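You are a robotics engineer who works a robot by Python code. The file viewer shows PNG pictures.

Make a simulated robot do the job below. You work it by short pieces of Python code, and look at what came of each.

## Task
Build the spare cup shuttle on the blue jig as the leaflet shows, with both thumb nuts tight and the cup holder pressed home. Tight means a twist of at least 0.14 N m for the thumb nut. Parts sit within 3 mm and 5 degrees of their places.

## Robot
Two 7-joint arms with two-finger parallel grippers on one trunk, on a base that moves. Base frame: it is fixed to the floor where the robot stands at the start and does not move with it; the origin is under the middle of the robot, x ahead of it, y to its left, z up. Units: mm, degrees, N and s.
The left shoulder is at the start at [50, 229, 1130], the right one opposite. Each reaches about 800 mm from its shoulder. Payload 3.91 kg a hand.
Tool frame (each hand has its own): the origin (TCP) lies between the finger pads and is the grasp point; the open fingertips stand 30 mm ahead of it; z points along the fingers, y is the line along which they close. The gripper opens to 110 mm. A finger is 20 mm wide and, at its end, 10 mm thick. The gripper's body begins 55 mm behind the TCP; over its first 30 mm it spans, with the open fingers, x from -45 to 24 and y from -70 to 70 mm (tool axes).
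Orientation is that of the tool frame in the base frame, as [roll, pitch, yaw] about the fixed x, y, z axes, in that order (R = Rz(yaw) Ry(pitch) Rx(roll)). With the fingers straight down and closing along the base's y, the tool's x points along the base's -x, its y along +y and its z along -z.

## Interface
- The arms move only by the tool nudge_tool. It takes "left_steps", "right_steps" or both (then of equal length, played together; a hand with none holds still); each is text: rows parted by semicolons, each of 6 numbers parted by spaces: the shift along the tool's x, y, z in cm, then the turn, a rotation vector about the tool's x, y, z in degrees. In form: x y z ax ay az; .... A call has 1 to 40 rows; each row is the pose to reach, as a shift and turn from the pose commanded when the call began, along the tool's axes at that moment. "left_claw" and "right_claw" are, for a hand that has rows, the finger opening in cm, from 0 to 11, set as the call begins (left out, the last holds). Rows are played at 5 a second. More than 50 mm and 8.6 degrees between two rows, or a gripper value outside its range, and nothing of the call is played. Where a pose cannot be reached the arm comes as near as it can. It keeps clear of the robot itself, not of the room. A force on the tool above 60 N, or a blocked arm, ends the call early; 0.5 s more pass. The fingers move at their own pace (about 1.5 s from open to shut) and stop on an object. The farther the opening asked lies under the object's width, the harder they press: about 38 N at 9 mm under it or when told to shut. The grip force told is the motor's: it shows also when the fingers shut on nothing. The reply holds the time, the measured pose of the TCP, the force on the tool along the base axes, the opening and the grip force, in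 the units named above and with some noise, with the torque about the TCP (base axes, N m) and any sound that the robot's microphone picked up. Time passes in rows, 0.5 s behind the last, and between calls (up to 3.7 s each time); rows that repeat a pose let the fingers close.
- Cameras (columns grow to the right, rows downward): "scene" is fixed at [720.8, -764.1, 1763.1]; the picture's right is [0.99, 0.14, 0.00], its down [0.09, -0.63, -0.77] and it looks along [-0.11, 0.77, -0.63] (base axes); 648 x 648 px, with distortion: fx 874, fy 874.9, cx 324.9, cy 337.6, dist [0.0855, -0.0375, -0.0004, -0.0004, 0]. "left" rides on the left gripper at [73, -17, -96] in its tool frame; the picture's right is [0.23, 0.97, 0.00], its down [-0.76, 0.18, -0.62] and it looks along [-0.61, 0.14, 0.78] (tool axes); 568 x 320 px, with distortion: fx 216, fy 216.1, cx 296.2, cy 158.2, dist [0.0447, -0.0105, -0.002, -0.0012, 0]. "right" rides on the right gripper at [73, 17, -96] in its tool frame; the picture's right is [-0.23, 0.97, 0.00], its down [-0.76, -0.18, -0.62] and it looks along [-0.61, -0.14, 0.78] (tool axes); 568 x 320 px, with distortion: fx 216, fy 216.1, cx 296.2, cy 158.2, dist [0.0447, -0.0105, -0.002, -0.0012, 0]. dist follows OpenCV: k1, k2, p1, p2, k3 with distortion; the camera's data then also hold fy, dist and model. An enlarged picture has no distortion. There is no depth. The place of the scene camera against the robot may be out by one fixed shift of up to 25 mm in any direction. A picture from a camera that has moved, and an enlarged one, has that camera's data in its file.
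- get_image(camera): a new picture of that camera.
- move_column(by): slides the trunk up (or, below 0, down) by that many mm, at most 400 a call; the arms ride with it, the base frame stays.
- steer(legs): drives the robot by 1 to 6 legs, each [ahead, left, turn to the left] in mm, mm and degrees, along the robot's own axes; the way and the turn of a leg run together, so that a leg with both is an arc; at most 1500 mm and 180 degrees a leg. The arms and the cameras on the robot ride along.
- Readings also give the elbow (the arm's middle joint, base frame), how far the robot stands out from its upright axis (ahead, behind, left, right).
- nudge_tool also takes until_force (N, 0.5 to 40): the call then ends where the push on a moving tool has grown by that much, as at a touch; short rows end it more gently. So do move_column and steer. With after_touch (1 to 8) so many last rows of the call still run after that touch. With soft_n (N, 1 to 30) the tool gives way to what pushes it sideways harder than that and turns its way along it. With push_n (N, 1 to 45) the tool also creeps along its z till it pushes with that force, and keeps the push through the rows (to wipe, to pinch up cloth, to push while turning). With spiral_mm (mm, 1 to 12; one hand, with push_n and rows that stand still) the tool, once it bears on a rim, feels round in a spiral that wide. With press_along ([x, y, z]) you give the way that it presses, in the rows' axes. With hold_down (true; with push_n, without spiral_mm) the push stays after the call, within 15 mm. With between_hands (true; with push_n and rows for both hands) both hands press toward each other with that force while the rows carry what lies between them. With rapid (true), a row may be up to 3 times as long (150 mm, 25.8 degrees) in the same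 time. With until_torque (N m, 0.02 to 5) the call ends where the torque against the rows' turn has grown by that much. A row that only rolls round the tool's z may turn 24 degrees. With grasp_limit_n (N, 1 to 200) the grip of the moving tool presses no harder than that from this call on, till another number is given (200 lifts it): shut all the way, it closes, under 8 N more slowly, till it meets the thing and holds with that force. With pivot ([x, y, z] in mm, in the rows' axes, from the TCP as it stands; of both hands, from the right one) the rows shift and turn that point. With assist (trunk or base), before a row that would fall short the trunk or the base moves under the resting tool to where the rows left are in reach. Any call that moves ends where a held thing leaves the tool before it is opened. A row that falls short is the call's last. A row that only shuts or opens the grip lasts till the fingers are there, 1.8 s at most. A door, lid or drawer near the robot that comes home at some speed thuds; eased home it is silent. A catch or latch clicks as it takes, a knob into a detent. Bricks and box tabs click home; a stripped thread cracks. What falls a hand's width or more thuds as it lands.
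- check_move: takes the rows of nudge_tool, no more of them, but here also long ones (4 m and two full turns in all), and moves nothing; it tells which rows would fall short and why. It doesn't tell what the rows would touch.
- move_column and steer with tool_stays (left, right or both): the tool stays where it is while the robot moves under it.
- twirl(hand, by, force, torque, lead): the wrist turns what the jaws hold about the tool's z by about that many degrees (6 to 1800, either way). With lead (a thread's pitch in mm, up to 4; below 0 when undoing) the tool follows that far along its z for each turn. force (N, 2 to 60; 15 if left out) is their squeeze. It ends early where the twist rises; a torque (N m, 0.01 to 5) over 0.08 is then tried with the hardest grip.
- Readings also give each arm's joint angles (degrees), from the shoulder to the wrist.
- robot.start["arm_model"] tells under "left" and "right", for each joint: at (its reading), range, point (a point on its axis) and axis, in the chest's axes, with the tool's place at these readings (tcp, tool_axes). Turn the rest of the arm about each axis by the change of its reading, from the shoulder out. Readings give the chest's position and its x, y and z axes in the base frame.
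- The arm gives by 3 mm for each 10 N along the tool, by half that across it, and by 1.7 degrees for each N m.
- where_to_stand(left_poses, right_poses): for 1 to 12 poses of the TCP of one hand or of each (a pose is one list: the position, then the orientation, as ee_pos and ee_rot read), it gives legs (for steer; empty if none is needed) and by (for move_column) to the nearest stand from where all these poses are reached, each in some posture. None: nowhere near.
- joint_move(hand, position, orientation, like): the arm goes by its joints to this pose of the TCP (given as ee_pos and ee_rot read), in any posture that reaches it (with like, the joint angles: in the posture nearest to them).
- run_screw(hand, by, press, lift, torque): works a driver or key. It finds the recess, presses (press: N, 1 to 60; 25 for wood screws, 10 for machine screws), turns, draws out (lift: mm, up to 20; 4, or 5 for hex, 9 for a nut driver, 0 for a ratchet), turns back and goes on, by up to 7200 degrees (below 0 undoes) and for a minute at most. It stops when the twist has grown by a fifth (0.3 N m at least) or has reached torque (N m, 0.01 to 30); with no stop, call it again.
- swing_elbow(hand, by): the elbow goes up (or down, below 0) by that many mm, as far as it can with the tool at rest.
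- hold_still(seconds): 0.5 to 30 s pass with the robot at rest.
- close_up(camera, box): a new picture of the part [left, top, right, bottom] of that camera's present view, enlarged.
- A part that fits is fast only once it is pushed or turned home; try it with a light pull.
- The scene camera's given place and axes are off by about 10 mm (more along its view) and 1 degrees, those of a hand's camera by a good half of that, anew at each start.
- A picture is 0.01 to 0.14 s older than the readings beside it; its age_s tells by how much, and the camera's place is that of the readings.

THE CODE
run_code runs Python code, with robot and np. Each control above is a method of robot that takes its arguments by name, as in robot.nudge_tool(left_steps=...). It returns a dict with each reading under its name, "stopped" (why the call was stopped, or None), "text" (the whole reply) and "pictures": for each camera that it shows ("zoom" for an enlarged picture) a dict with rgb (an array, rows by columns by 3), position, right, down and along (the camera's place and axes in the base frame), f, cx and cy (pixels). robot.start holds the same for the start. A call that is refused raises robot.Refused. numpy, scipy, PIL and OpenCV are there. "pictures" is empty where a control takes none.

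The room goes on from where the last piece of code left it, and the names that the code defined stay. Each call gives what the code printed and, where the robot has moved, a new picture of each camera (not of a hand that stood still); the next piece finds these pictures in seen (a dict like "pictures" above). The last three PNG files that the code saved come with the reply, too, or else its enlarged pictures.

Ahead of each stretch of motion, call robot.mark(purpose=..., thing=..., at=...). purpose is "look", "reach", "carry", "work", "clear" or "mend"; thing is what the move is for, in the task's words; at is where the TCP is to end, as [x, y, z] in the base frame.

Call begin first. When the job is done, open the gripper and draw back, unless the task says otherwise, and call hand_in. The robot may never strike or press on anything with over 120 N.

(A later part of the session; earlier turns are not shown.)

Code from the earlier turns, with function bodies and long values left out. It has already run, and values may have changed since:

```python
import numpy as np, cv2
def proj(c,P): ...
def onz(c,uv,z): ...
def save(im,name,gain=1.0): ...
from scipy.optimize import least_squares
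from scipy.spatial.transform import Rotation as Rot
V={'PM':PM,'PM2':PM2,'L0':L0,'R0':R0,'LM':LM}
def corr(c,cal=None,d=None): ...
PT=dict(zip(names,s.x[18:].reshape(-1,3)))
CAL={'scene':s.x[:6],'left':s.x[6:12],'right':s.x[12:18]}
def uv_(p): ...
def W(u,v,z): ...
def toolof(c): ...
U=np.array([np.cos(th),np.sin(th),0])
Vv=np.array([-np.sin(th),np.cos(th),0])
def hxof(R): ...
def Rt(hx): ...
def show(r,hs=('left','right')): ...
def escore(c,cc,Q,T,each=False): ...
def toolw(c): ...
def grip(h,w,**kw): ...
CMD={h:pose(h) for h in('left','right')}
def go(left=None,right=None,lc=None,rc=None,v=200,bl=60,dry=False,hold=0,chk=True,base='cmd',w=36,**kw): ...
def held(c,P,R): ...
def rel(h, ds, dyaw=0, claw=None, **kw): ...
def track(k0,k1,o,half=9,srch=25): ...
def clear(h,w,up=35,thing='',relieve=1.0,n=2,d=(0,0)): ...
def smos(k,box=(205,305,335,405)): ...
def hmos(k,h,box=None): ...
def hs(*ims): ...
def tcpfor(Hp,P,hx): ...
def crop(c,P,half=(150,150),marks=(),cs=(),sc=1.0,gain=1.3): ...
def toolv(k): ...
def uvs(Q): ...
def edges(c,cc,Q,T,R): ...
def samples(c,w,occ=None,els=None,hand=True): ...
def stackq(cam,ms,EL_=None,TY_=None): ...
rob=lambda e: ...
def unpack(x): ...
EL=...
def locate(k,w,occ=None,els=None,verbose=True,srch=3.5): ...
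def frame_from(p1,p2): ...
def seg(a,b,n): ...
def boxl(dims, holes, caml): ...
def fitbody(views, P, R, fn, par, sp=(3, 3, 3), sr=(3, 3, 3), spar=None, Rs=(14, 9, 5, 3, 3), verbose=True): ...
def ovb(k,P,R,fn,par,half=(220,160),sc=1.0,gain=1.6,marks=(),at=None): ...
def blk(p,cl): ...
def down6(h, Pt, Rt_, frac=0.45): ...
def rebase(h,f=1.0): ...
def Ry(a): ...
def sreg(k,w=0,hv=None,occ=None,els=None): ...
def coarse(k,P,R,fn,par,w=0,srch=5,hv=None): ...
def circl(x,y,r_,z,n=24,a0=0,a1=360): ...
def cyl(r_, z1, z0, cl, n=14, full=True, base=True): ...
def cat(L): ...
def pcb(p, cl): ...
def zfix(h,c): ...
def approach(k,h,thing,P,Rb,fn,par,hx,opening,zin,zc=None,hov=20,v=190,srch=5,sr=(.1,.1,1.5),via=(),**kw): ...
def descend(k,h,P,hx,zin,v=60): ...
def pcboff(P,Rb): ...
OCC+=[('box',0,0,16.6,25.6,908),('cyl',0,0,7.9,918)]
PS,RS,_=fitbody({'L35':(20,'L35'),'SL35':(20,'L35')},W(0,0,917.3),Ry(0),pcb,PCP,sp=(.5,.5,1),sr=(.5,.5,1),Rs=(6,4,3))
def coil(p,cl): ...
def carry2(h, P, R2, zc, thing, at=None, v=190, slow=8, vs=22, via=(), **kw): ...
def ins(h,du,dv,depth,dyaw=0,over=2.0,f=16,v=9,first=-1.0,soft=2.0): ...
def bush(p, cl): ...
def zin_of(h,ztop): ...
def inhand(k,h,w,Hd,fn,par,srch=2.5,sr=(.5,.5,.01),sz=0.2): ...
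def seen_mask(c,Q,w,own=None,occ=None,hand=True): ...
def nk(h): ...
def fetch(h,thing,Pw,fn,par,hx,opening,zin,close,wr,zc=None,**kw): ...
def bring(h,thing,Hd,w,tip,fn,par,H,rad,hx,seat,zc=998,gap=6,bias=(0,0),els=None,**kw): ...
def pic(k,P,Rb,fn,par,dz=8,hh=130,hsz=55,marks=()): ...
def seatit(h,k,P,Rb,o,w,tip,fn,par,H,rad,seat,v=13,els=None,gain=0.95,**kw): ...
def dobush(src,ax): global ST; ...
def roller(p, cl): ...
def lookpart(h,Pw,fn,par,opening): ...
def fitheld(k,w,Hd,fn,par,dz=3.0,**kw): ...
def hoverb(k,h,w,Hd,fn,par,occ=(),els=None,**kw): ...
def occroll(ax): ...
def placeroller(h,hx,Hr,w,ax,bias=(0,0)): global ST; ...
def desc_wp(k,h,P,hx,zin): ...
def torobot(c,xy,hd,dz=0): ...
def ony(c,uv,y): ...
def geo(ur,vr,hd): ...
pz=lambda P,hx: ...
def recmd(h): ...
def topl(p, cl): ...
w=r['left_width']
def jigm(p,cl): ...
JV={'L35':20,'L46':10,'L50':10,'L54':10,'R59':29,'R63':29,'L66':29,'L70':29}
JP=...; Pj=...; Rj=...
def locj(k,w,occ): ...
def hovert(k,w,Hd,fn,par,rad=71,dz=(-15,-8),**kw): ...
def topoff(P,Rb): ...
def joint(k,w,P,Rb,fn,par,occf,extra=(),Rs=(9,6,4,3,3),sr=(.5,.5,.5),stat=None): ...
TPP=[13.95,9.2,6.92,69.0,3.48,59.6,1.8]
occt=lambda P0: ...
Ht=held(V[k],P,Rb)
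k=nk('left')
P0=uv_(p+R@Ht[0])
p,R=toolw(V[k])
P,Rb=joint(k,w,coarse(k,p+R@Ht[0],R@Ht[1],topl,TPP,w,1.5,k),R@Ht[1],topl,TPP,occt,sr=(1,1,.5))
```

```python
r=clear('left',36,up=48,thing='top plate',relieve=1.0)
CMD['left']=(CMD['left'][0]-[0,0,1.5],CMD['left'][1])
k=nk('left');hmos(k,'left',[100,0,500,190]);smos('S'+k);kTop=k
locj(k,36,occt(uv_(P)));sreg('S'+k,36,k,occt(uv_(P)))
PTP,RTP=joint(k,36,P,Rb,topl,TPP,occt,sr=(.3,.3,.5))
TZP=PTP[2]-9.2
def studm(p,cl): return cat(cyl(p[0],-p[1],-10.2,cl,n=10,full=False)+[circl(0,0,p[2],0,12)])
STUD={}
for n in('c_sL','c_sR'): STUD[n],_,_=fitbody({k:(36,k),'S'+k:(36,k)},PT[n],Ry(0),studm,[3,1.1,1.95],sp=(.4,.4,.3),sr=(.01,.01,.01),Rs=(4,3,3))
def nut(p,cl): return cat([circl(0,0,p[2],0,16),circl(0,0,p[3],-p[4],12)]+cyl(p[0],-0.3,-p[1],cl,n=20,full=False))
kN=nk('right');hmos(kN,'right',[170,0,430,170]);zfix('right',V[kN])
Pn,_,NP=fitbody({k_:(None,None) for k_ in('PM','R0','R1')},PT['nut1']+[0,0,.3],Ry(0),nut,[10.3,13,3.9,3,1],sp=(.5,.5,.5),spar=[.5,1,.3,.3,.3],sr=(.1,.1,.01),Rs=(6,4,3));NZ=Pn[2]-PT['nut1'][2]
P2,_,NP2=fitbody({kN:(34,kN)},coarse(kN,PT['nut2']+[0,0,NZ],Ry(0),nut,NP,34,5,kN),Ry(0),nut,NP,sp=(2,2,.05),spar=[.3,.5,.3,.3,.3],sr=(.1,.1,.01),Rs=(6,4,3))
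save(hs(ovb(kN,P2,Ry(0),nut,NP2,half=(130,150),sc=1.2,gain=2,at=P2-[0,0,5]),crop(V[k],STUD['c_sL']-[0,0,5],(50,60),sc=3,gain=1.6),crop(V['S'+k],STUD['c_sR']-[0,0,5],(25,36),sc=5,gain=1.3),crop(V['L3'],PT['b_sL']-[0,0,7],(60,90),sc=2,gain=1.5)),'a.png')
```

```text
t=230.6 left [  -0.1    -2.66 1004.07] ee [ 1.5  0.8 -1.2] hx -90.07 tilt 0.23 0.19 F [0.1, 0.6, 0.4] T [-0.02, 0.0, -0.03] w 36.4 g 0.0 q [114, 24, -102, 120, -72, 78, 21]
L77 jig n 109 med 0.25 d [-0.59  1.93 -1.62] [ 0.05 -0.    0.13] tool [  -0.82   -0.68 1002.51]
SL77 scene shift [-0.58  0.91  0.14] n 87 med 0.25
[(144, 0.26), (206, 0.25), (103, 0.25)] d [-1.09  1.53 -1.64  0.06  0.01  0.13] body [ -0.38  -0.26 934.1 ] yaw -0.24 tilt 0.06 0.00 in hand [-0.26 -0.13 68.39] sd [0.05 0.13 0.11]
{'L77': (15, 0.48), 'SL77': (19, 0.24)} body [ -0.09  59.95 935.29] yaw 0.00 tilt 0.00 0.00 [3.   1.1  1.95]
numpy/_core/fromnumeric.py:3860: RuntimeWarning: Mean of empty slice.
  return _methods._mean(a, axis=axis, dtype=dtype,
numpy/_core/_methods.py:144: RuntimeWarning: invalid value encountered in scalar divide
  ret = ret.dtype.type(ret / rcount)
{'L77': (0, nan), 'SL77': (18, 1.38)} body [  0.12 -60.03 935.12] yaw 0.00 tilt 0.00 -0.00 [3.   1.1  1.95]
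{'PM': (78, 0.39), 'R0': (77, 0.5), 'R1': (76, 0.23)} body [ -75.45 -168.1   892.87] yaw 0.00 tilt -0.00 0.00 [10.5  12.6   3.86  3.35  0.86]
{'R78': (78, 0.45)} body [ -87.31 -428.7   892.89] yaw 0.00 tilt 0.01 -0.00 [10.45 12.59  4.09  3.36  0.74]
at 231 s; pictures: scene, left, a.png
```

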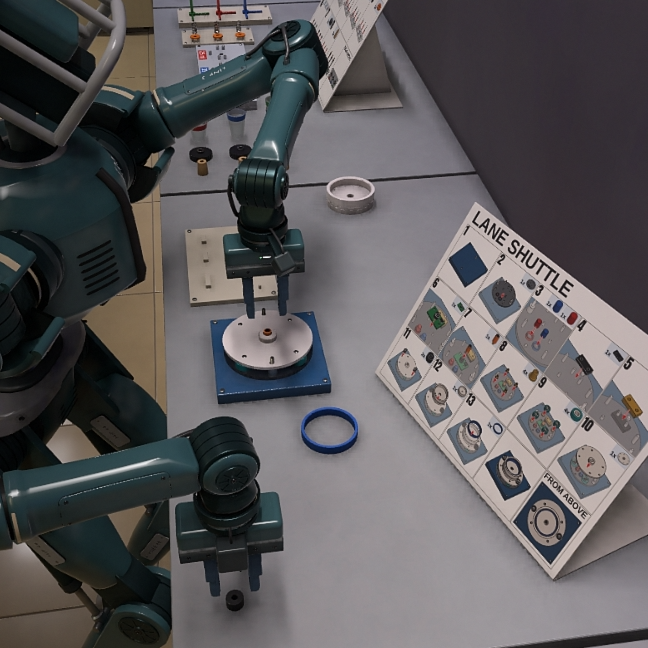

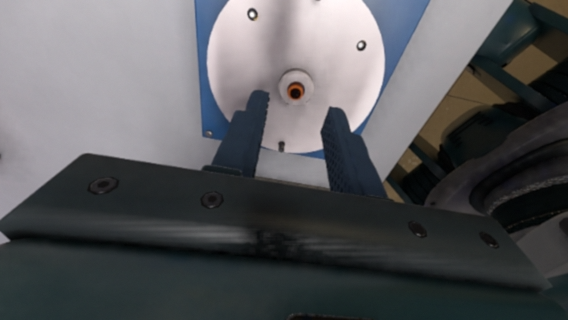

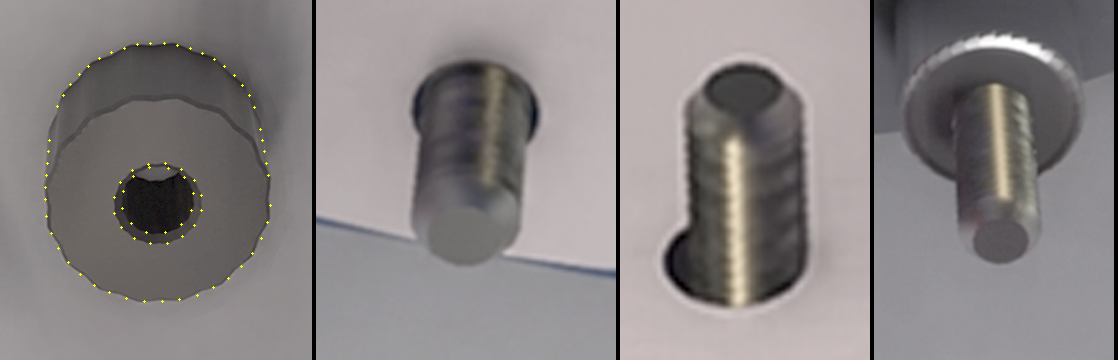

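```python
NP=[10.45,12.6,4.05,3.35,0.75]
OCC[:]=[('cyl',0,0,14.5,934.5),('cyl',0,0,6.3,939.5),('cyl',0,60,3.4,935.6),('cyl',0,-60,3.4,935.6)]
def statics(cam):
    Q,T=topl(np.array(TPP),RTP.T@(cam-PTP));L=[(PTP+Q@RTP.T,T@RTP.T)];own=[np.zeros(len(Q),int)]
    Q,T=jigm(JP,None);L.append((Pj+Q@Rj.T,T@Rj.T));own.append(np.ones(len(Q),int))
    return cat(L)+(np.concatenate(own),)
def smask(c,Q,own,w,occ,hand=True):
    global EL
    E0=EL;EL={}
    m=np.where(own==0,seen_mask(c,Q,w,occ=[o for o in occ if not(o[1]==0 and o[2]==0 and o[3]==14.5)],hand=hand),seen_mask(c,Q,w,occ=occ+[('cyl',0,0,70,925.5)],hand=hand));EL=E0;return m
def locate2(k,w,occ,srch=3.5):
    c=V[k];c['d']=np.array([0,0,-1.,0,0,0]);cc=corr(c);Q,T,own=statics(cc['position']);m=smask(c,Q,own,w,occ);Q=Q[m];T=T[m]
    g=np.arange(-srch,srch+.01,0.3);ax=Q.mean(0)-cc['position'];ax=ax/-ax[2];D=np.array([a*U+b*Vv+z*ax for a in g for b in g for z in np.arange(-3,3.1,1.0)])
    s=np.concatenate([escore(c,cc,(Q[None]+Dk[:,None]).reshape(-1,3),np.tile(T,(len(Dk),1)),True).reshape(len(Dk),-1).mean(1) for Dk in np.array_split(D,8)])
    x=c['d']-np.r_[D[s.argmax()],0,0,0]
    for R_ in(8,5,4,3,3):
        c['d']=x;cc=corr(c);Q,T,own=statics(cc['position']);m=smask(c,Q,own,w,occ);Q=Q[m];E,N,wt=edges(c,cc,Q,T[m],R_);wt=wt*np.where(own[m]==0,1,0.4)
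        f=lambda x:((proj(corr(c,CAL,x),Q)-E)*N).sum(1)
        x=least_squares(lambda x:np.r_[x[:3]/2.5,x[3:]/0.12,0.6*wt*rob(f(x))],x).x
    c['d']=x;e=np.abs(f(x))[wt>0.3];print(k,'n',len(e),'med %.2f'%np.median(e),'in1px %.2f'%(e<1).mean(),'d',np.array([x[:3]@U,x[:3]@Vv,x[2]]),x[3:],'tool',toolv(k))
SD=V['S'+kTop]['d'].copy()
def hover2(h,w,Hd,fn,par,rad,H,box=None,sbox=(205,295,335,400),**kw):
    global EL
    k=nk(h);hmos(k,h,box or [100,0,500,190]);smos('S'+k,sbox);V['S'+k]['d']=SD.copy();p,R=toolof(V[k]);P0=uv_(p+R@Hd[0])
    locate2(k,w,OCC+[('cyl',P0[0],P0[1],rad,P0[2]+1,P0[2]-H-1)]);P,Rb=fitheld(k,w,Hd,fn,par,**dict(dict(sr=(.5,.5,.01)),**kw));print('in hand',held(V[k],P,Rb)[0],'tool-cmd',toolv(k)-uv_(CMD[h][0]));return k,P,Rb
EL={}
locate2(kTop,36,OCC)
cu=uv_(PT['cup'])
robot.mark(purpose='reach',thing='thumb nut',at=(P2+[0,0,22]).round(0).tolist())
r=go(left=[(W(cu[0]-10,cu[1]-20,1005),-90),(W(cu[0],cu[1],965),-90)],right=desc_wp(kN,'right',P2,90,22),lc=104,v=190,bl=20)
Rh_r=Rt(90).T@Ry(0)
Hn=inhand(nk('right'),'right',34,(np.array([0,0,zin_of('right',P2[2])]),Rh_r),nut,NP,srch=3.5)
kC=nk('left');hmos(kC,'left',[150,0,450,190]);zfix('left',V[kC])
save(cv2.resize(V[kC]['rgb'],None,fx=.45,fy=.45,interpolation=cv2.INTER_AREA),'a.png')
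```

```text
L77 n 244 med 0.25 in1px 0.96 d [-0.59  1.92 -1.61] [ 0.02 -0.01  0.12] tool [  -0.81   -0.75 1002.48]
t=234.5 left [212.9  453.4  963.78] ee [-0.4 -0.1  0.5] hx -90.05 tilt -0.06 -0.11 F [0.6, -0.2, 0.2] T [0.0, -0.02, 0.0] w 103.7 g 0.1 q [109, 88, -106, 91, -89, 93, -68]
t=234.5 right [ -87.07 -430.55  919.09] ee [-0.7  1.6 -1.3] hx 89.87 tilt 0.01 0.24 F [-0.3, -0.2, -0.1] T [-0.02, 0.01, 0.02] w 33.5 g 0.1 q [97, 79, -103, 111, -91, 84, -78]
   err [ 0.16  0.97 -1.22] yaw -0.05
   err [ 0.66 -1.74  0.41] yaw -0.13
R79 in hand [ 0.3   1.33 24.59] [0.1  0.14 0.  ]
at 234 s; pictures: scene, right, left, a.png
```

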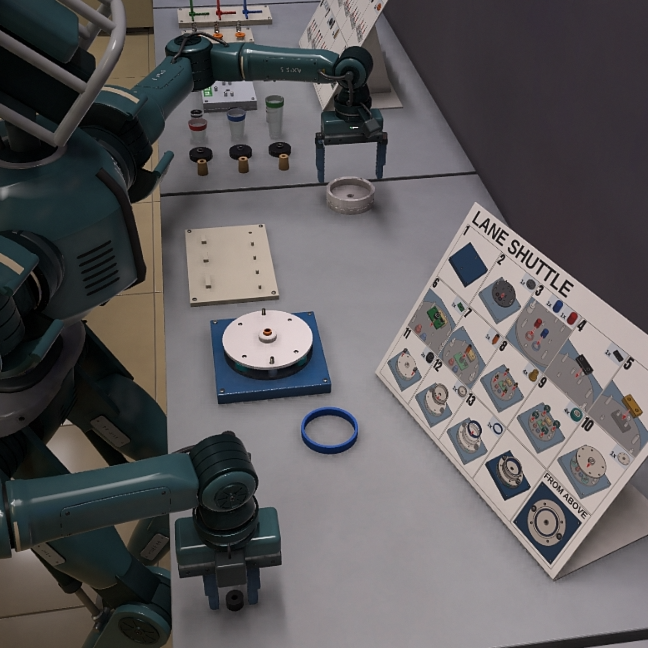

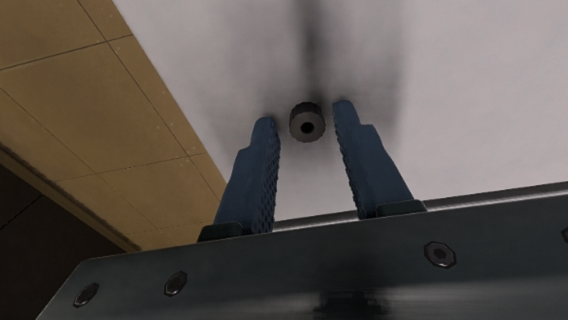

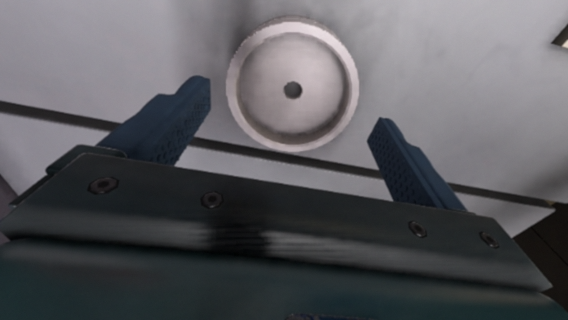

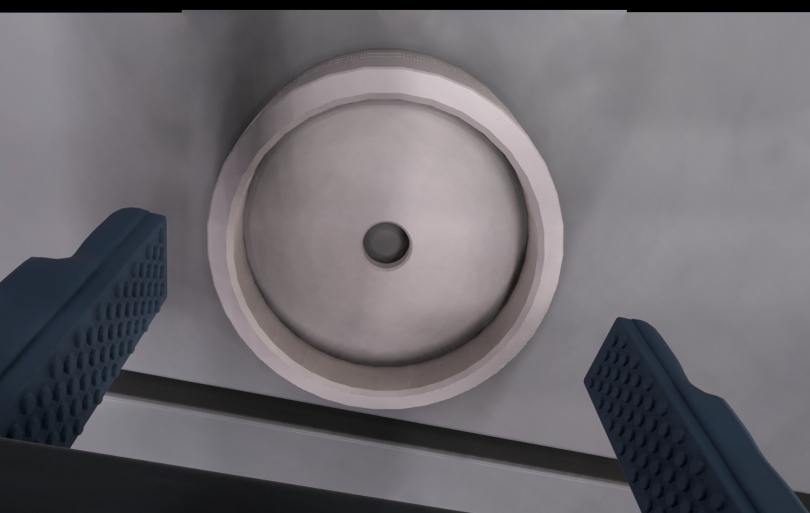

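```python
r=rel('right',[(0.6,0.1,-2.6)],v=20)
r=grip('right',14);w=r['right_width'];assert 19<w<21.5
Hn=inhand(nk('right'),'right',w,(np.array([0,0,zin_of('right',P2[2])]),Rh_r),nut,NP,srch=3.5)
tip=STUD['c_sL'];Pt=tcpfor(Hn[0],tip+[0,0,13+7],90)
r=carry2('right',Pt,90,1000,'thumb nut',at=Pt-[0,0,8],slow=12)
k,P,Rb=hover2('right',w,Hn,nut,NP,11,13,box=[130,0,540,200]);print('offset',uv_(tip)-uv_(P))
save(pic(k,P,Rb,nut,NP,10,hh=180,hsz=65,marks=[tip]),'a.png')
```

```text
t=235.3 right [ -87.42 -428.35  914.36] ee [ 1.5 -0.9  0.2] hx 89.82 tilt -0.08 0.21 F [0.1, -0.1, -1.0] T [0.0, 0.02, 0.01] w 33.5 g 0.1 q [97, 79, -104, 111, -91, 83, -77]
   err [-0.29  0.36 -1.72] yaw -0.18
t=236.1 right [ -87.42 -428.34  914.25] ee [ 1.5 -0.9  0.2] hx 89.83 tilt -0.09 0.21 F [-0.2, -0.3, 0.0] T [-0.01, 0.0, -0.01] w 19.8 g 24.3 q [97, 79, -104, 111, -91, 83, -77]
R81 in hand [ 0.56  0.08 20.65] [-0.04 -0.04 -0.  ]
t=240.6 right [  1.62  57.15 974.72] ee [ 0.2  1.3 -0.3] hx 89.87 tilt -0.06 0.24 F [0.1, -0.2, 0.5] T [0.02, -0.03, 0.02] w 19.8 g 23.3 q [102, -3, -94, 100, -79, 83, -8]
R82 n 252 med 0.26 in1px 0.84 d [-1.61  1.96 -1.65] [-0.03 -0.02  0.08] tool [  0.12  59.04 973.12]
{'R82': (57, 0.56), 'SR82': (7, 0.51)} body [  0.17  59.56 952.24] yaw -0.05 tilt 0.08 -0.08 [10.45 12.6   4.05  3.35  0.75]
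in hand [ 0.45  0.06 20.87] tool-cmd [ 0.3  -0.35 -2.83]
offset [ -0.26   0.39 -16.95]
at 241 s; pictures: scene, right, a.png
```

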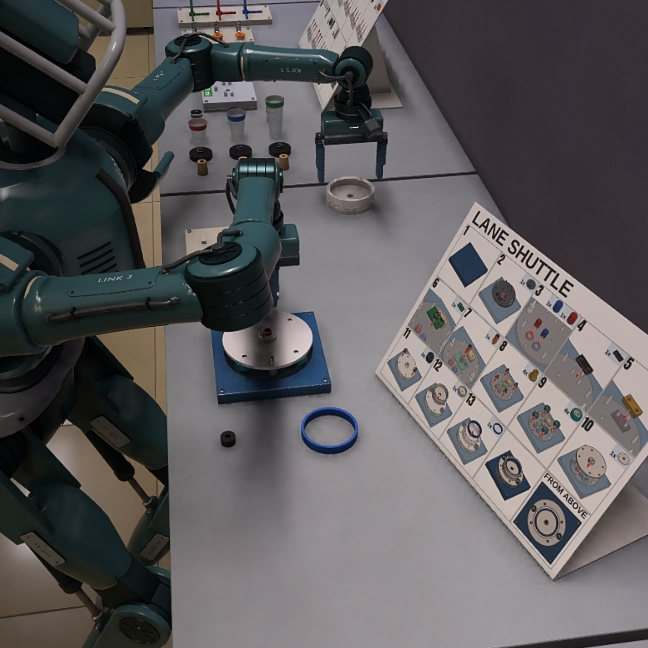

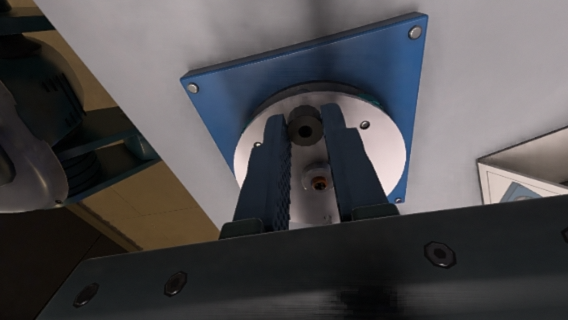

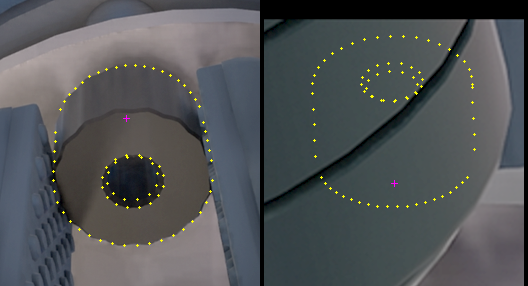

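```python
Hn=held(V[k],P,Rb)
def look2(h,w,Hd,fn,par,rad,H,box=[130,0,540,200],sz=.3):
    k=nk(h);hmos(k,h,box);p,R=toolof(V[k]);P0=uv_(p+R@Hd[0])
    locate2(k,w,OCC+[('cyl',P0[0],P0[1],rad,P0[2]+1,P0[2]-H-1)]);p,R=toolw(V[k]);Rb=Ry(0)
    P,Rb,_=fitbody({k:(w,k)},coarse(k,p+R@Hd[0],Rb,fn,par,w,1.6,k),Rb,fn,par,sp=(1,1,sz),sr=(.5,.5,.01),Rs=(5,4,3));print('in hand',held(V[k],P,Rb)[0]);return k,P,Rb
r=rel('right',[(-0.25,0.35,-1),(-0.25,0.35,-9)],v=7,bl=0.7,soft_n=2.0,until_force=5)
k,P,Rb=look2('right',w,Hn,nut,NP,11,13);print('offset',uv_(tip)-uv_(P),'stud in by %.2f'%(tip[2]-(P[2]-13)))
print(r['text'].split('\n')[-8:])
save(ovb(k,P,Rb,nut,NP,half=(160,160),sc=.9,gain=2,at=P-[0,0,8]),'a.png')
```

```text
t=242.8 right [  1.28  57.6  967.13] ee [-0.3  1.5 -1.9] hx 89.84 tilt 0.00 0.29 F [-0.2, 0.1, 0.2] T [0.01, 0.03, -0.02] w 19.8 g 24.0 q [101, -3, -96, 100, -80, 82, -8]
   err [ 1.7  -2.15  0.18] yaw -0.16
R83 n 237 med 0.28 in1px 0.78 d [-1.09  1.4  -2.76] [-0.07  0.    0.1 ] tool [  0.26  58.89 964.44]
{'R83': (55, 0.48)} body [  0.3   59.41 943.54] yaw -0.00 tilt 0.13 0.00 [10.45 12.6   4.05  3.35  0.75]
in hand [ 0.44  0.04 20.9 ]
offset [-0.38  0.54 -8.25] stud in by 4.75
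['right_joint angles: [101.4, -2.7, -95.5, 100.4, -79.8, 82.0, -7.6]', 'right_elbow: [510.3, 22.2, 1193.6]', "right joints allow a turn about the tool's z of: [210.0, -160.0]", 'trunk travel left (down, up): [-355.0, 148.0]', 'robot x, y, heading: [165.6, 228.4, -1.9]', 'stands out: [446.0, 295.0, 596.0, 295.0]', 'chest position: [162.7, 228.5, 1133.9]', 'chest axes: [[0.9994, -0.0333, 0.0], [0.0333, 0.9994, 0.0], [0.0, 0.0, 1.0]]']
at 243 s; pictures: scene, right, a.png
```

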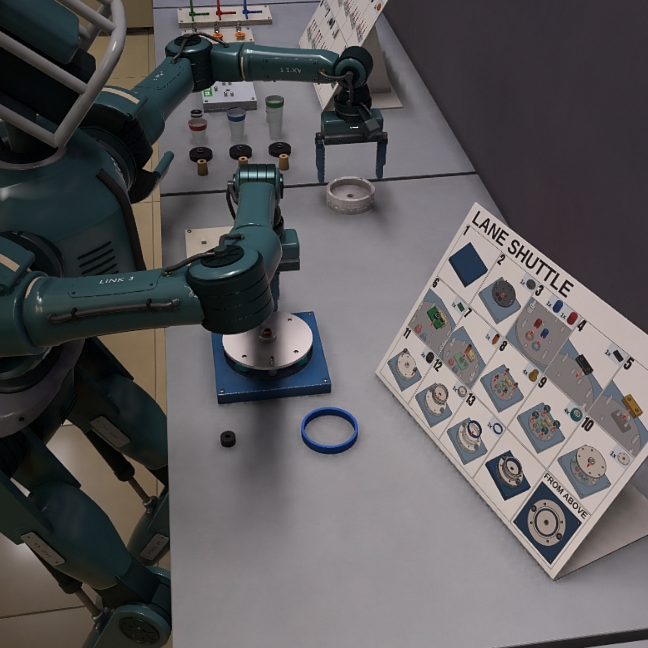

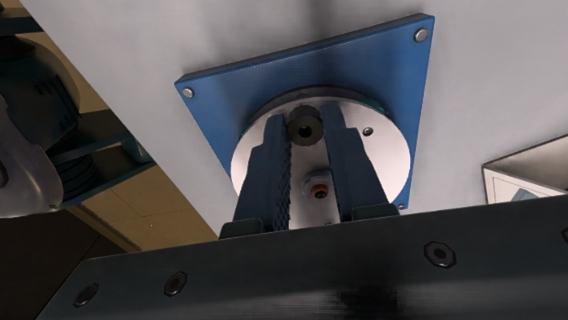

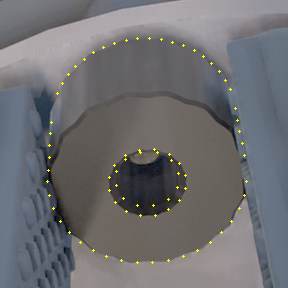

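```python
r=rel('right',[(-0.2,0.25,-1),(-0.2,0.25,-6.5)],v=6,bl=0.7,soft_n=2.0,until_force=5)
k,P,Rb=look2('right',w,Hn,nut,NP,11,13);print('offset',uv_(tip)-uv_(P),'stud in by %.2f'%(tip[2]-(P[2]-13)),'gap to plate %.2f'%(P[2]-13-TZP))
save(ovb(k,P,Rb,nut,NP,half=(160,160),sc=.9,gain=2,at=P-[0,0,8]),'a.png')
```

```text
STOPPED: stopped in row 6 (right hand): the force on the tool changed by as much as was asked; the commanded pose now lies on the row's line, as far along as the tool got
stopped in row 6 (right hand): the force on the tool changed by as much as was asked; the commanded pose now lies on the row's line, as far along as the tool got
t=244.4 right [  0.74  58.52 964.61] ee [-0.3  1.  -0.8] hx 89.90 tilt -0.09 0.33 F [-0.3, 0.0, -0.6] T [-0.01, 0.0, 0.01] w 19.8 g 23.6 q [101, -3, -96, 100, -80, 82, -8]
   err [-0.33  0.68  3.98] yaw 0.05
R84 n 236 med 0.50 in1px 0.78 d [-0.83  0.7  -1.22] [-0.05 -0.08  0.06] tool [  0.07  59.11 963.46]
{'R84': (55, 0.53)} body [  0.12  59.67 942.6 ] yaw 0.00 tilt 0.08 -0.06 [10.45 12.6   4.05  3.35  0.75]
in hand [ 0.46  0.05 20.86]
offset [-0.21  0.28 -7.31] stud in by 5.69 gap to plate 4.69
at 244 s; pictures: scene, a.png
```

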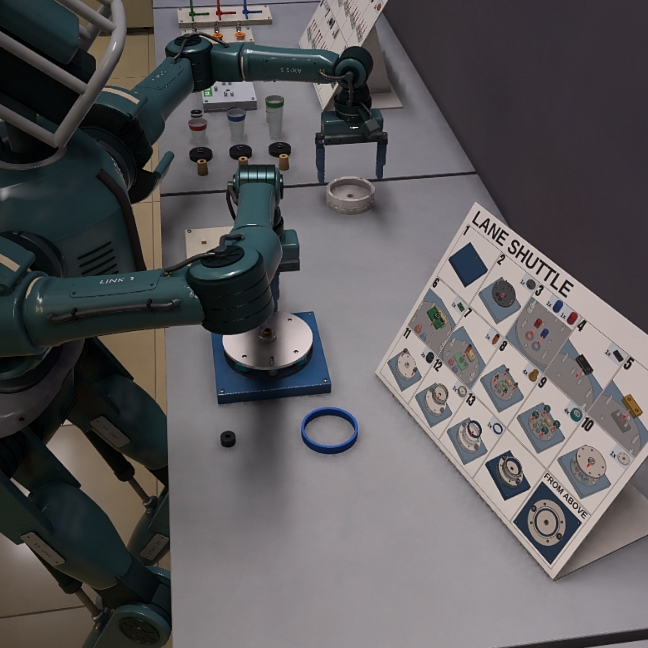

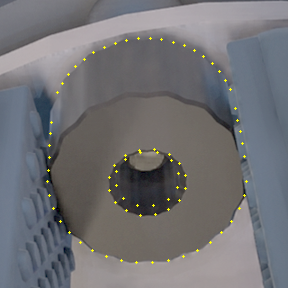

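```python
robot.mark(purpose='work',thing='thumb nut',at=W(0,60,959).round(0).tolist())
r=robot.twirl(hand='right',by=1800,force=15,torque=0.2,lead=1.0);show(r,['right']);recmd('right')
print({k_:v_ for k_,v_ in r.items() if not k_.startswith(('left_','right_','chest','robot x','stands','trunk')) and k_ not in('text','pictures')})
```

```text
fingers rolled: 1270.0 | strokes: 8
t=311.2 right [  1.09  59.87 962.2 ] ee [-1.1 -0.5 -1.4] hx -101.18 tilt 0.11 0.54 F [0.0, 0.2, 0.0] T [0.02, 0.01, 0.01] w 32.1 g 0.0 q [126, -10, -116, 101, -54, 56, 172]
{'stopped': None, 'time': 311.2, 'fingers rolled': 1270.0, 'strokes': 8}
at 311 s; pictures: scene, right
```

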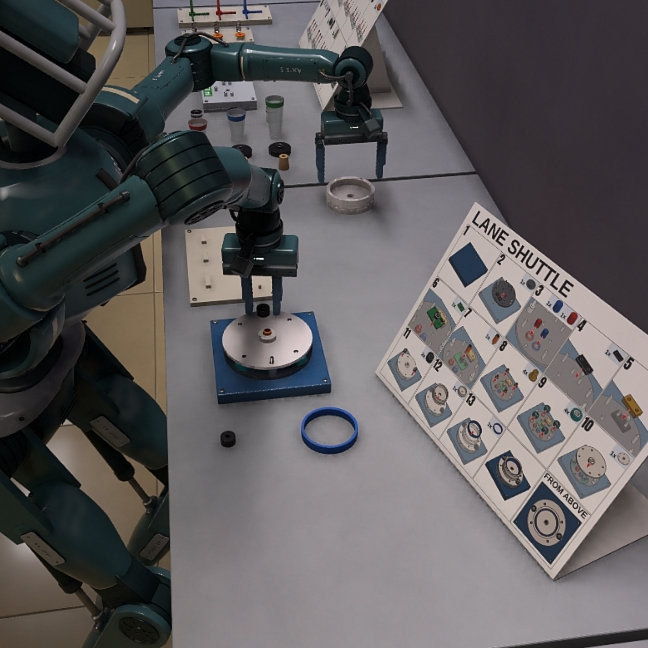

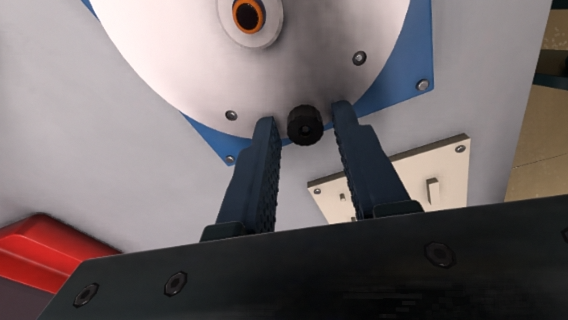

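```python
print(r['text'].split('\n')[-5:])
def nutz(h,w,tip,z0):
    k=nk(h);hmos(k,h,[130,0,540,200]);smos('S'+k,(205,295,335,400));V['S'+k]['d']=SD.copy()
    locate2(k,w,OCC+[('cyl',*uv_(tip)[:2],11,943)]);cs=corr(V['S'+k]);best=[]
    for z in np.arange(936.5,944,0.1):
        P=np.r_[tip[:2],z];s=0
        for c in(V[k],V['S'+k]):
            cc=corr(c);Q,T=nut(np.array(NP),Ry(0).T@(cc['position']-P));Q=P+Q@Ry(0).T;m=seen_mask(c,Q,w,occ=[],hand=V[k]);s+=escore(c,cc,Q[m],(T@Ry(0).T)[m]) if m.sum()>5 else 0
        best.append((s,z))
    P=np.r_[tip[:2],max(best)[1]];P,Rb,_=fitbody({k:(w,k),'S'+k:(w,k)},P,Ry(0),nut,NP,sp=(.3,.3,1),sr=(.5,.5,.01),Rs=(4,3,3));print('gap to plate %.2f'%(P[2]-13-TZP),'tool over nut top',toolv(k)-uv_(P));return k,P,Rb
k,P,Rb=nutz('right',32,tip,939)
save(pic(k,P,Rb,nut,NP,7,hh=170,hsz=55),'a.png')
```

```text
['stands out: [446.0, 295.0, 596.0, 295.0]', 'chest position: [162.4, 229.6, 1134.5]', 'chest axes: [[0.9994, -0.0333, 0.0], [0.0333, 0.9994, 0.0], [0.0, 0.0, 1.0]]', 'fingers rolled: 1270.0', 'strokes: 8']
R85 n 93 med 0.50 in1px 0.80 d [-1.26 -0.45 -2.62] [ 0.02  0.14 -0.1 ] tool [ -0.25  59.47 959.6 ]
{'R85': (77, 0.73), 'SR85': (75, 0.97)} body [ -0.41  59.31 938.56] yaw -0.00 tilt 0.32 0.20 [10.45 12.6   4.05  3.35  0.75]
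gap to plate 0.65 tool over nut top [ 0.16  0.16 21.04]
at 311 s; pictures: a.png
```

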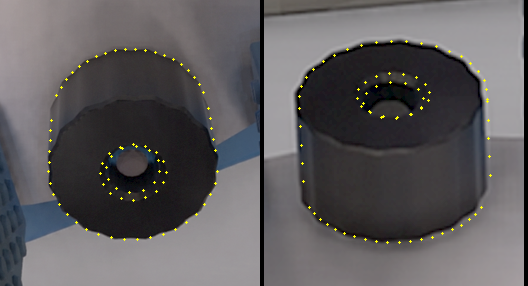

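```python
r=robot.twirl(hand='right',by=720,force=15,torque=0.2,lead=1.0);show(r,['right']);recmd('right')
k,P,Rb=nutz('right',r['right_width'],tip,938)
save(pic(k,P,Rb,nut,NP,7,hh=170,hsz=55),'a.png')
```

```text
STOPPED: the twist at the wrist rose to the torque asked for
fingers rolled: 174.0 | strokes: 4 | stopped: the twist at the wrist rose to the torque asked for
t=341.7 right [ -0.98  58.17 962.12] ee [ 1.   1.2 -1.4] hx 82.09 tilt -0.35 0.12 F [-0.2, -0.8, -1.2] T [0.01, -0.01, 0.07] w 31.3 g 0.0 q [103, -3, -98, 100, -78, 80, 0]
R86 n 174 med 0.73 in1px 0.67 d [ 0.74  0.93 -2.18] [0.01 0.1  0.06] tool [ -0.32  59.13 959.92]
{'R86': (77, 0.54), 'SR86': (34, 1.39)} body [ -0.4   59.73 938.42] yaw 0.00 tilt 0.05 -0.14 [10.45 12.6   4.05  3.35  0.75]
gap to plate 0.51 tool over nut top [ 0.08 -0.6  21.51]
at 342 s; pictures: scene, right, a.png
```

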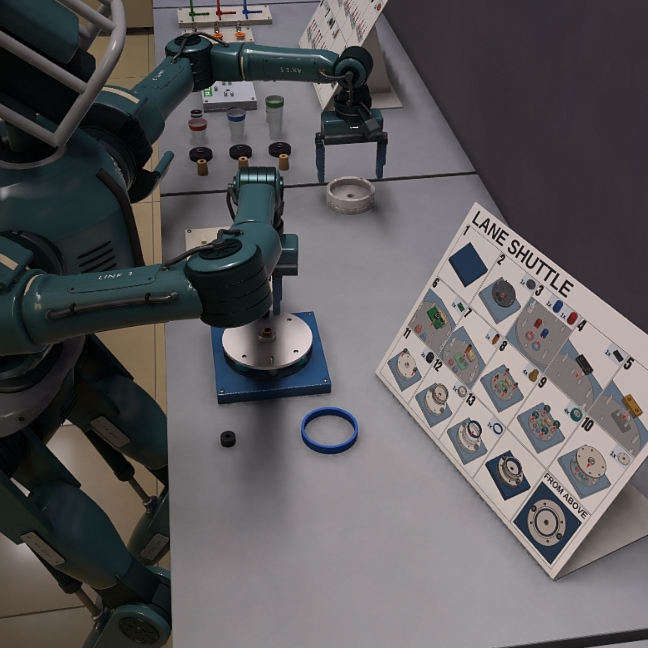

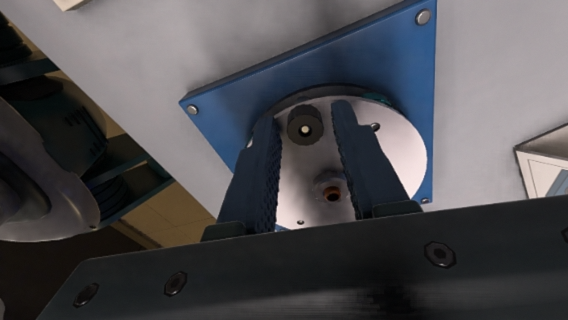

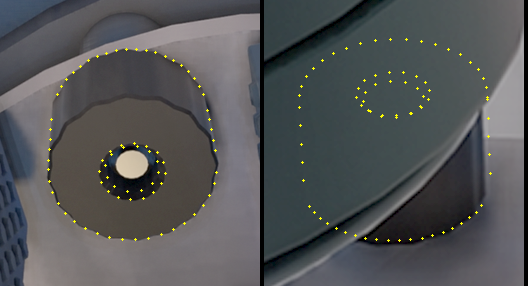

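```python
p,R=CMD['right'];robot.mark(purpose='clear',thing='thumb nut',at=(p+[0,0,40]).round(0).tolist())
r=go(right=[(p+[0,0,40],R)],v=110)
k=nk('right');hmos(k,'right',[130,0,540,200]);kUp=k
OCC.append(('cyl',0,60,11,938.6))
kN=nk('right');P2,_=approach(kN,'right','thumb nut',PT['nut1']+[0,0,NZ],Ry(0),nut,NP,90,34,21.5,sr=(.1,.1,.01))
smos('S'+kUp,(205,295,335,400));V['S'+kUp]['d']=SD.copy()
locj(kUp,31,OCC+[('cyl',0,0,70,925.5)])
V['Stmp']=V['S'+kUp];save(V['Stmp'],'a.png',1.2)
```

```text
t=343.1 right [   0.29   59.31 1001.96] ee [ 1.2 -0.9 -1. ] hx 82.01 tilt -0.29 0.15 F [-0.6, 0.6, -0.4] T [-0.02, 0.04, 0.0] w 31.3 g 0.0 q [106, -2, -93, 99, -74, 84, -1]
   err [0.76 0.52 0.15] yaw -0.09
t=345.7 right [ -78.69 -167.27  941.79] ee [ 0.7 -0.9  0. ] hx 89.80 tilt -0.36 0.02 F [0.4, -0.4, 0.0] T [0.03, 0.0, 0.0] w 34.5 g 0.0 q [100, 45, -101, 133, -87, 82, -22]
   err [-3.33  0.92 -1.08] yaw -0.20
{'R88': (76, 0.49)} body [ -75.77 -167.25  892.87] yaw -0.00 tilt -0.00 -0.00 [10.45 12.6   4.05  3.35  0.75]
vs model [-0.41  0.95 -0.  ]
R87 jig n 174 med 0.25 d [-0.55 -0.53 -1.67] [ 0.06 -0.    0.19] tool [  -0.02   58.8  1000.22]
at 346 s; pictures: scene, right, a.png
```

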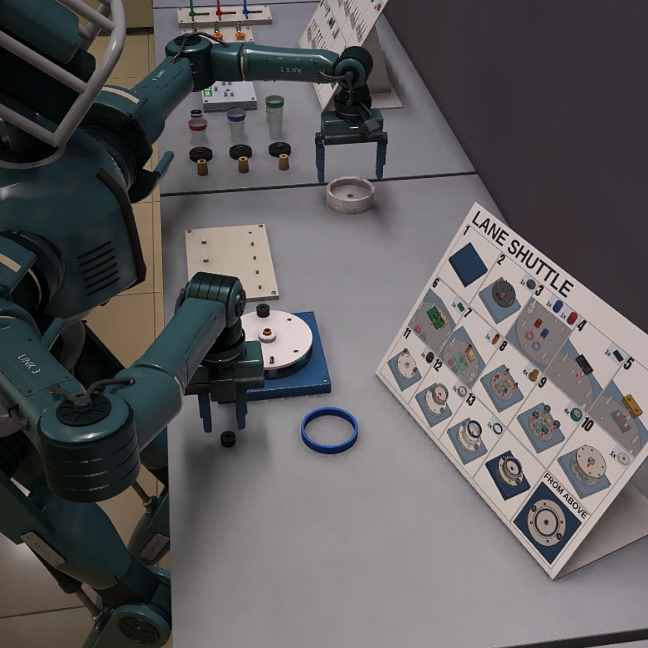

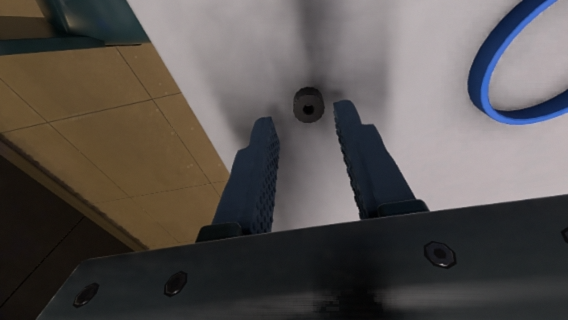

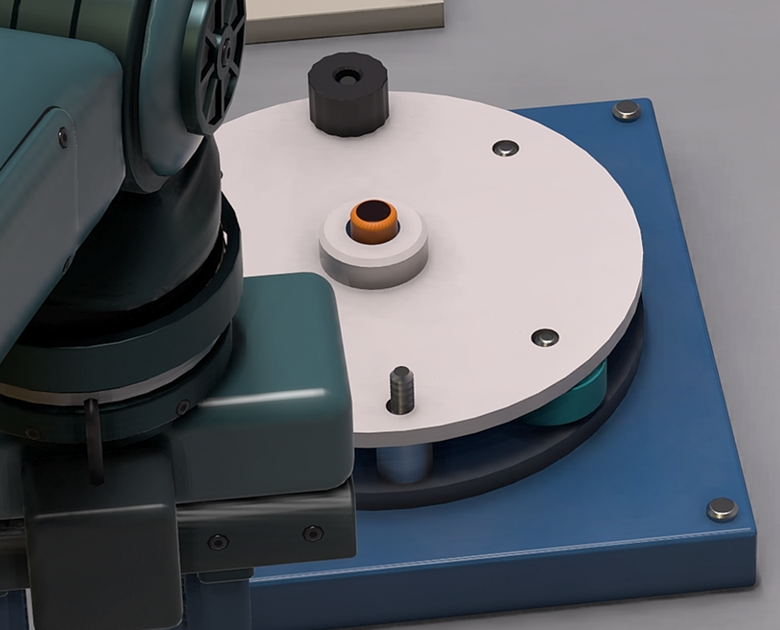

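```python
PTP2,RTP2,_=fitbody({kUp:(31,kUp),'Stmp':(0,None)},PTP,RTP,topl,TPP,sp=(.7,.7,.05),sr=(.05,.05,.5),Rs=(6,4,3))
u0=proj(corr(V['S'+kTop]),STUD['c_sR']-[0,0,2])[0];u1=track('S'+kTop,'Stmp',{'s':u0},half=15,srch=10)['s']
sh=onz(corr(V['Stmp']),u1,STUD['c_sR'][2]-2)[0]-(STUD['c_sR']-[0,0,2]);print('stud shift',sh@U,sh@Vv,'plate shift',uv_(PTP2)-uv_(PTP))
PTP,RTP=PTP2,RTP2;tip=STUD['c_sR']+sh
r=descend(kN,'right',P2,90,21.5)
r=grip('right',14);w=r['right_width'];assert 19<w<21.5
Hn=inhand(nk('right'),'right',w,(np.array([0,0,zin_of('right',P2[2])]),Rh_r),nut,NP,srch=3.5)
Pt=tcpfor(Hn[0],tip+[0,0,13+7],90)
r=carry2('right',Pt+1.0*U,90,995,'thumb nut',at=Pt-[0,0,13],slow=12)
k,P,Rb=hover2('right',w,Hn,nut,NP,11,13,box=[130,0,540,200]);print('offset',uv_(tip)-uv_(P))
save(pic(k,P,Rb,nut,NP,10,hh=180,hsz=65,marks=[tip]),'a.png')
```

```text
{'R87': (124, 0.53), 'Stmp': (168, 0.26)} body [ -0.82  -0.02 934.1 ] yaw 0.05 tilt 0.04 0.00 [13.95  9.2   6.92 69.    3.48 59.6   1.8 ]
stud shift -0.11561306110398299 0.3624432490551868 plate shift [-0.44  0.23 -0.  ]
t=347.1 right [ -74.88 -168.76  914.88] ee [1.1 0.1 0.1] hx 89.78 tilt -0.33 0.09 F [0.1, 1.1, 0.4] T [0.03, -0.03, 0.01] w 34.5 g 0.0 q [97, 44, -104, 132, -92, 80, -22]
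   err [-2.45 -0.59 -1.46] yaw -0.22
t=347.9 right [ -73.83 -168.76  915.84] ee [0.4 1.2 0.1] hx 89.79 tilt -0.41 0.07 F [-0.3, 0.2, 0.4] T [0.02, 0.02, -0.01] w 19.7 g 23.3 q [97, 44, -104, 132, -92, 80, -22]
R89 in hand [ 0.77  0.06 22.16] [-0.11  0.18 -0.  ]
t=350.4 right [  1.3  -61.35 975.59] ee [-0.1  0.4  0.9] hx 89.75 tilt -0.53 0.06 F [0.5, 1.0, 0.3] T [0.0, 0.0, -0.05] w 19.6 g 23.7 q [102, 19, -96, 112, -80, 84, -17]
R90 n 162 med 0.50 in1px 0.81 d [-0.88  0.62 -1.57] [ 0.04 -0.09  0.08] tool [  0.65 -60.73 973.99]
{'R90': (58, 0.5), 'SR90': (52, 0.49)} body [  0.52 -60.   951.67] yaw -0.16 tilt 0.24 -0.22 [10.45 12.6   4.05  3.35  0.75]
in hand [ 0.71  0.04 22.33] tool-cmd [-0.3  -0.29 -3.29]
offset [ -0.52   0.33 -16.55]
at 350 s; pictures: scene, right, a.png
```

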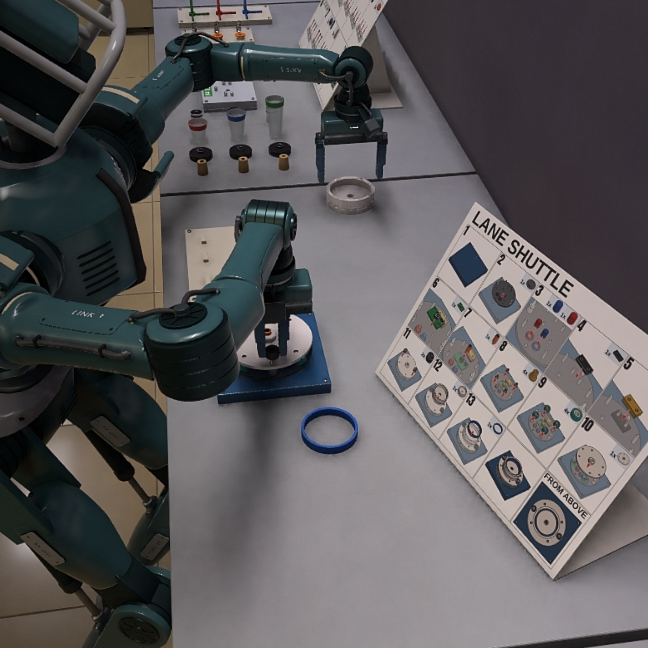

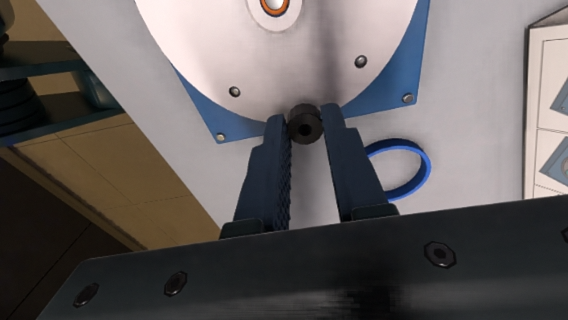

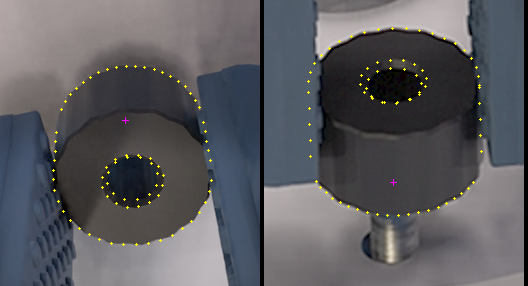

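```python
Hn=held(V[k],P,Rb);p,R=CMD['right'];R2=Rot.from_rotvec(np.radians(-0.4)*Vv).as_matrix()@R
print('tilt change',np.degrees(R2[:,2]@U)-np.degrees(R[:,2]@U))
d=-0.7*U+0.35*Vv
r=go(right=[(p+d-[0,0,1.2],R2),(p+d-[0,0,10.4],R2)],v=8,bl=.7,soft_n=2.0,until_force=6)
k,P,Rb=look2('right',w,Hn,nut,NP,11,13);gap=P[2]-13-TZP;print('offset',uv_(tip)-uv_(P),'gap to plate %.2f'%gap,'tool off stud',toolv(k)-uv_(tip))
assert 3<gap<5.2 and np.hypot(*(tip-P)[:2])<0.9
robot.mark(purpose='work',thing='thumb nut',at=W(0,-60,960).round(0).tolist())
r=robot.twirl(hand='right',by=1800,force=15,torque=0.2,lead=1.0);show(r,['right']);recmd('right')
k,P,Rb=nutz('right',r['right_width'],tip,938)
save(pic(k,P,Rb,nut,NP,7,hh=170,hsz=55),'a.png')
```

```text
tilt change 0.3999967507554405
t=352.6 right [ -0.53 -59.29 966.57] ee [ 1.6 -1.5  0.1] hx 89.71 tilt -0.04 0.04 F [0.4, -0.7, 2.5] T [-0.05, 0.06, -0.05] w 19.6 g 23.1 q [101, 19, -97, 113, -81, 83, -16]
   err [-0.77  0.8  -0.31] yaw -0.29
R91 n 160 med 0.53 in1px 0.62 d [ 0.19 -0.64 -2.17] [-0.02  0.    0.16] tool [ -0.17 -59.99 964.42]
{'R91': (57, 0.49)} body [ -0.13 -59.24 942.09] yaw -0.00 tilt -0.06 -0.12 [10.45 12.6   4.05  3.35  0.75]
in hand [ 0.73  0.06 22.33]
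offset [ 0.14 -0.42 -6.97] gap to plate 4.18 tool off stud [-0.18 -0.32 29.3 ]
fingers rolled: 1120.0 | strokes: 7
t=411.2 right [  0.79 -59.14 963.97] ee [-1.1 -0.5 -1.3] hx -130.45 tilt -0.13 0.65 F [-0.4, -0.4, 0.1] T [-0.02, 0.02, 0.01] w 31.9 g 0.1 q [143, -4, -139, 113, -32, 40, 173]
R92 n 173 med 0.61 in1px 0.64 d [-1.29 -0.46 -2.12] [0.02 0.05 0.07] tool [ -0.62 -59.49 961.84]
{'R92': (59, 0.93), 'SR92': (57, 0.86)} body [ -0.54 -59.61 938.82] yaw 0.00 tilt 0.06 -0.07 [10.45 12.6   4.05  3.35  0.75]
gap to plate 0.92 tool over nut top [-0.08  0.12 23.02]
at 411 s; pictures: scene, right, a.png
```

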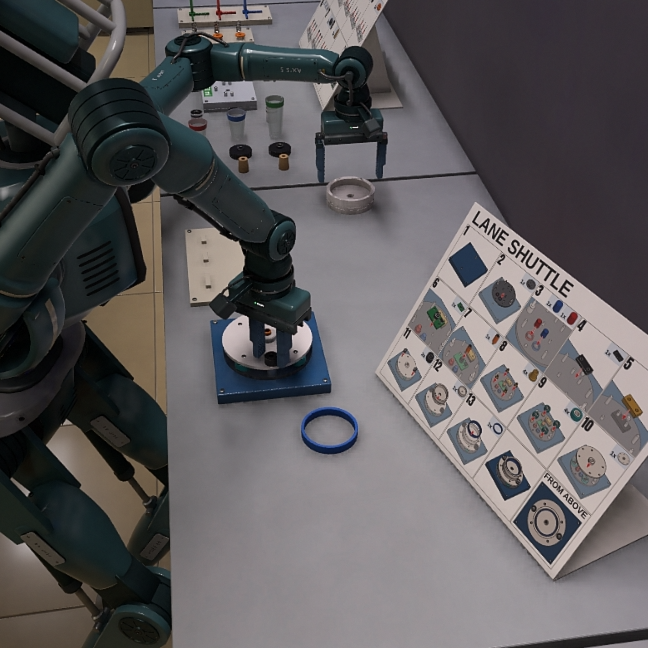

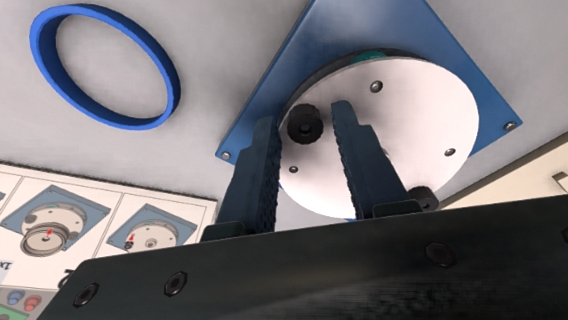

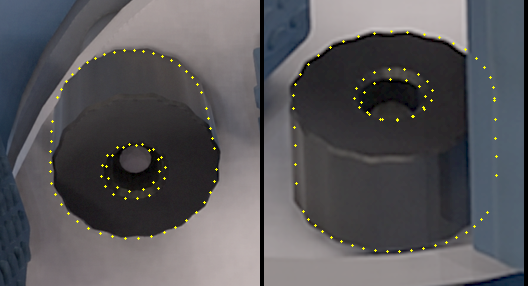

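```python
r=robot.twirl(hand='right',by=720,force=15,torque=0.2,lead=1.0);show(r,['right']);recmd('right')
k,P,Rb=nutz('right',r['right_width'],tip,938)
save(pic(k,P,Rb,nut,NP,7,hh=170,hsz=55),'a.png')
```

```text
STOPPED: the twist at the wrist rose to the torque asked for
fingers rolled: 646.0 | strokes: 7 | stopped: the twist at the wrist rose to the torque asked for
t=473.9 right [ -0.45 -59.72 962.47] ee [-0.1 -0.3 -0.9] hx 1.09 tilt -0.23 0.27 F [0.3, 0.4, 0.0] T [0.01, 0.02, -0.04] w 31.6 g 0.0 q [119, 13, -116, 113, -68, 64, 67]
R93 n 165 med 0.48 in1px 0.83 d [-1.02  0.51 -2.01] [-0.06 -0.08  0.22] tool [ -1.42 -59.58 960.38]
{'R93': (75, 0.7), 'SR93': (0, nan)} body [ -0.07 -59.54 938.22] yaw 0.00 tilt 0.06 -0.05 [10.45 12.6   4.05  3.35  0.75]
gap to plate 0.31 tool over nut top [-1.35 -0.04 22.17]
at 474 s; pictures: scene, right, a.png
```

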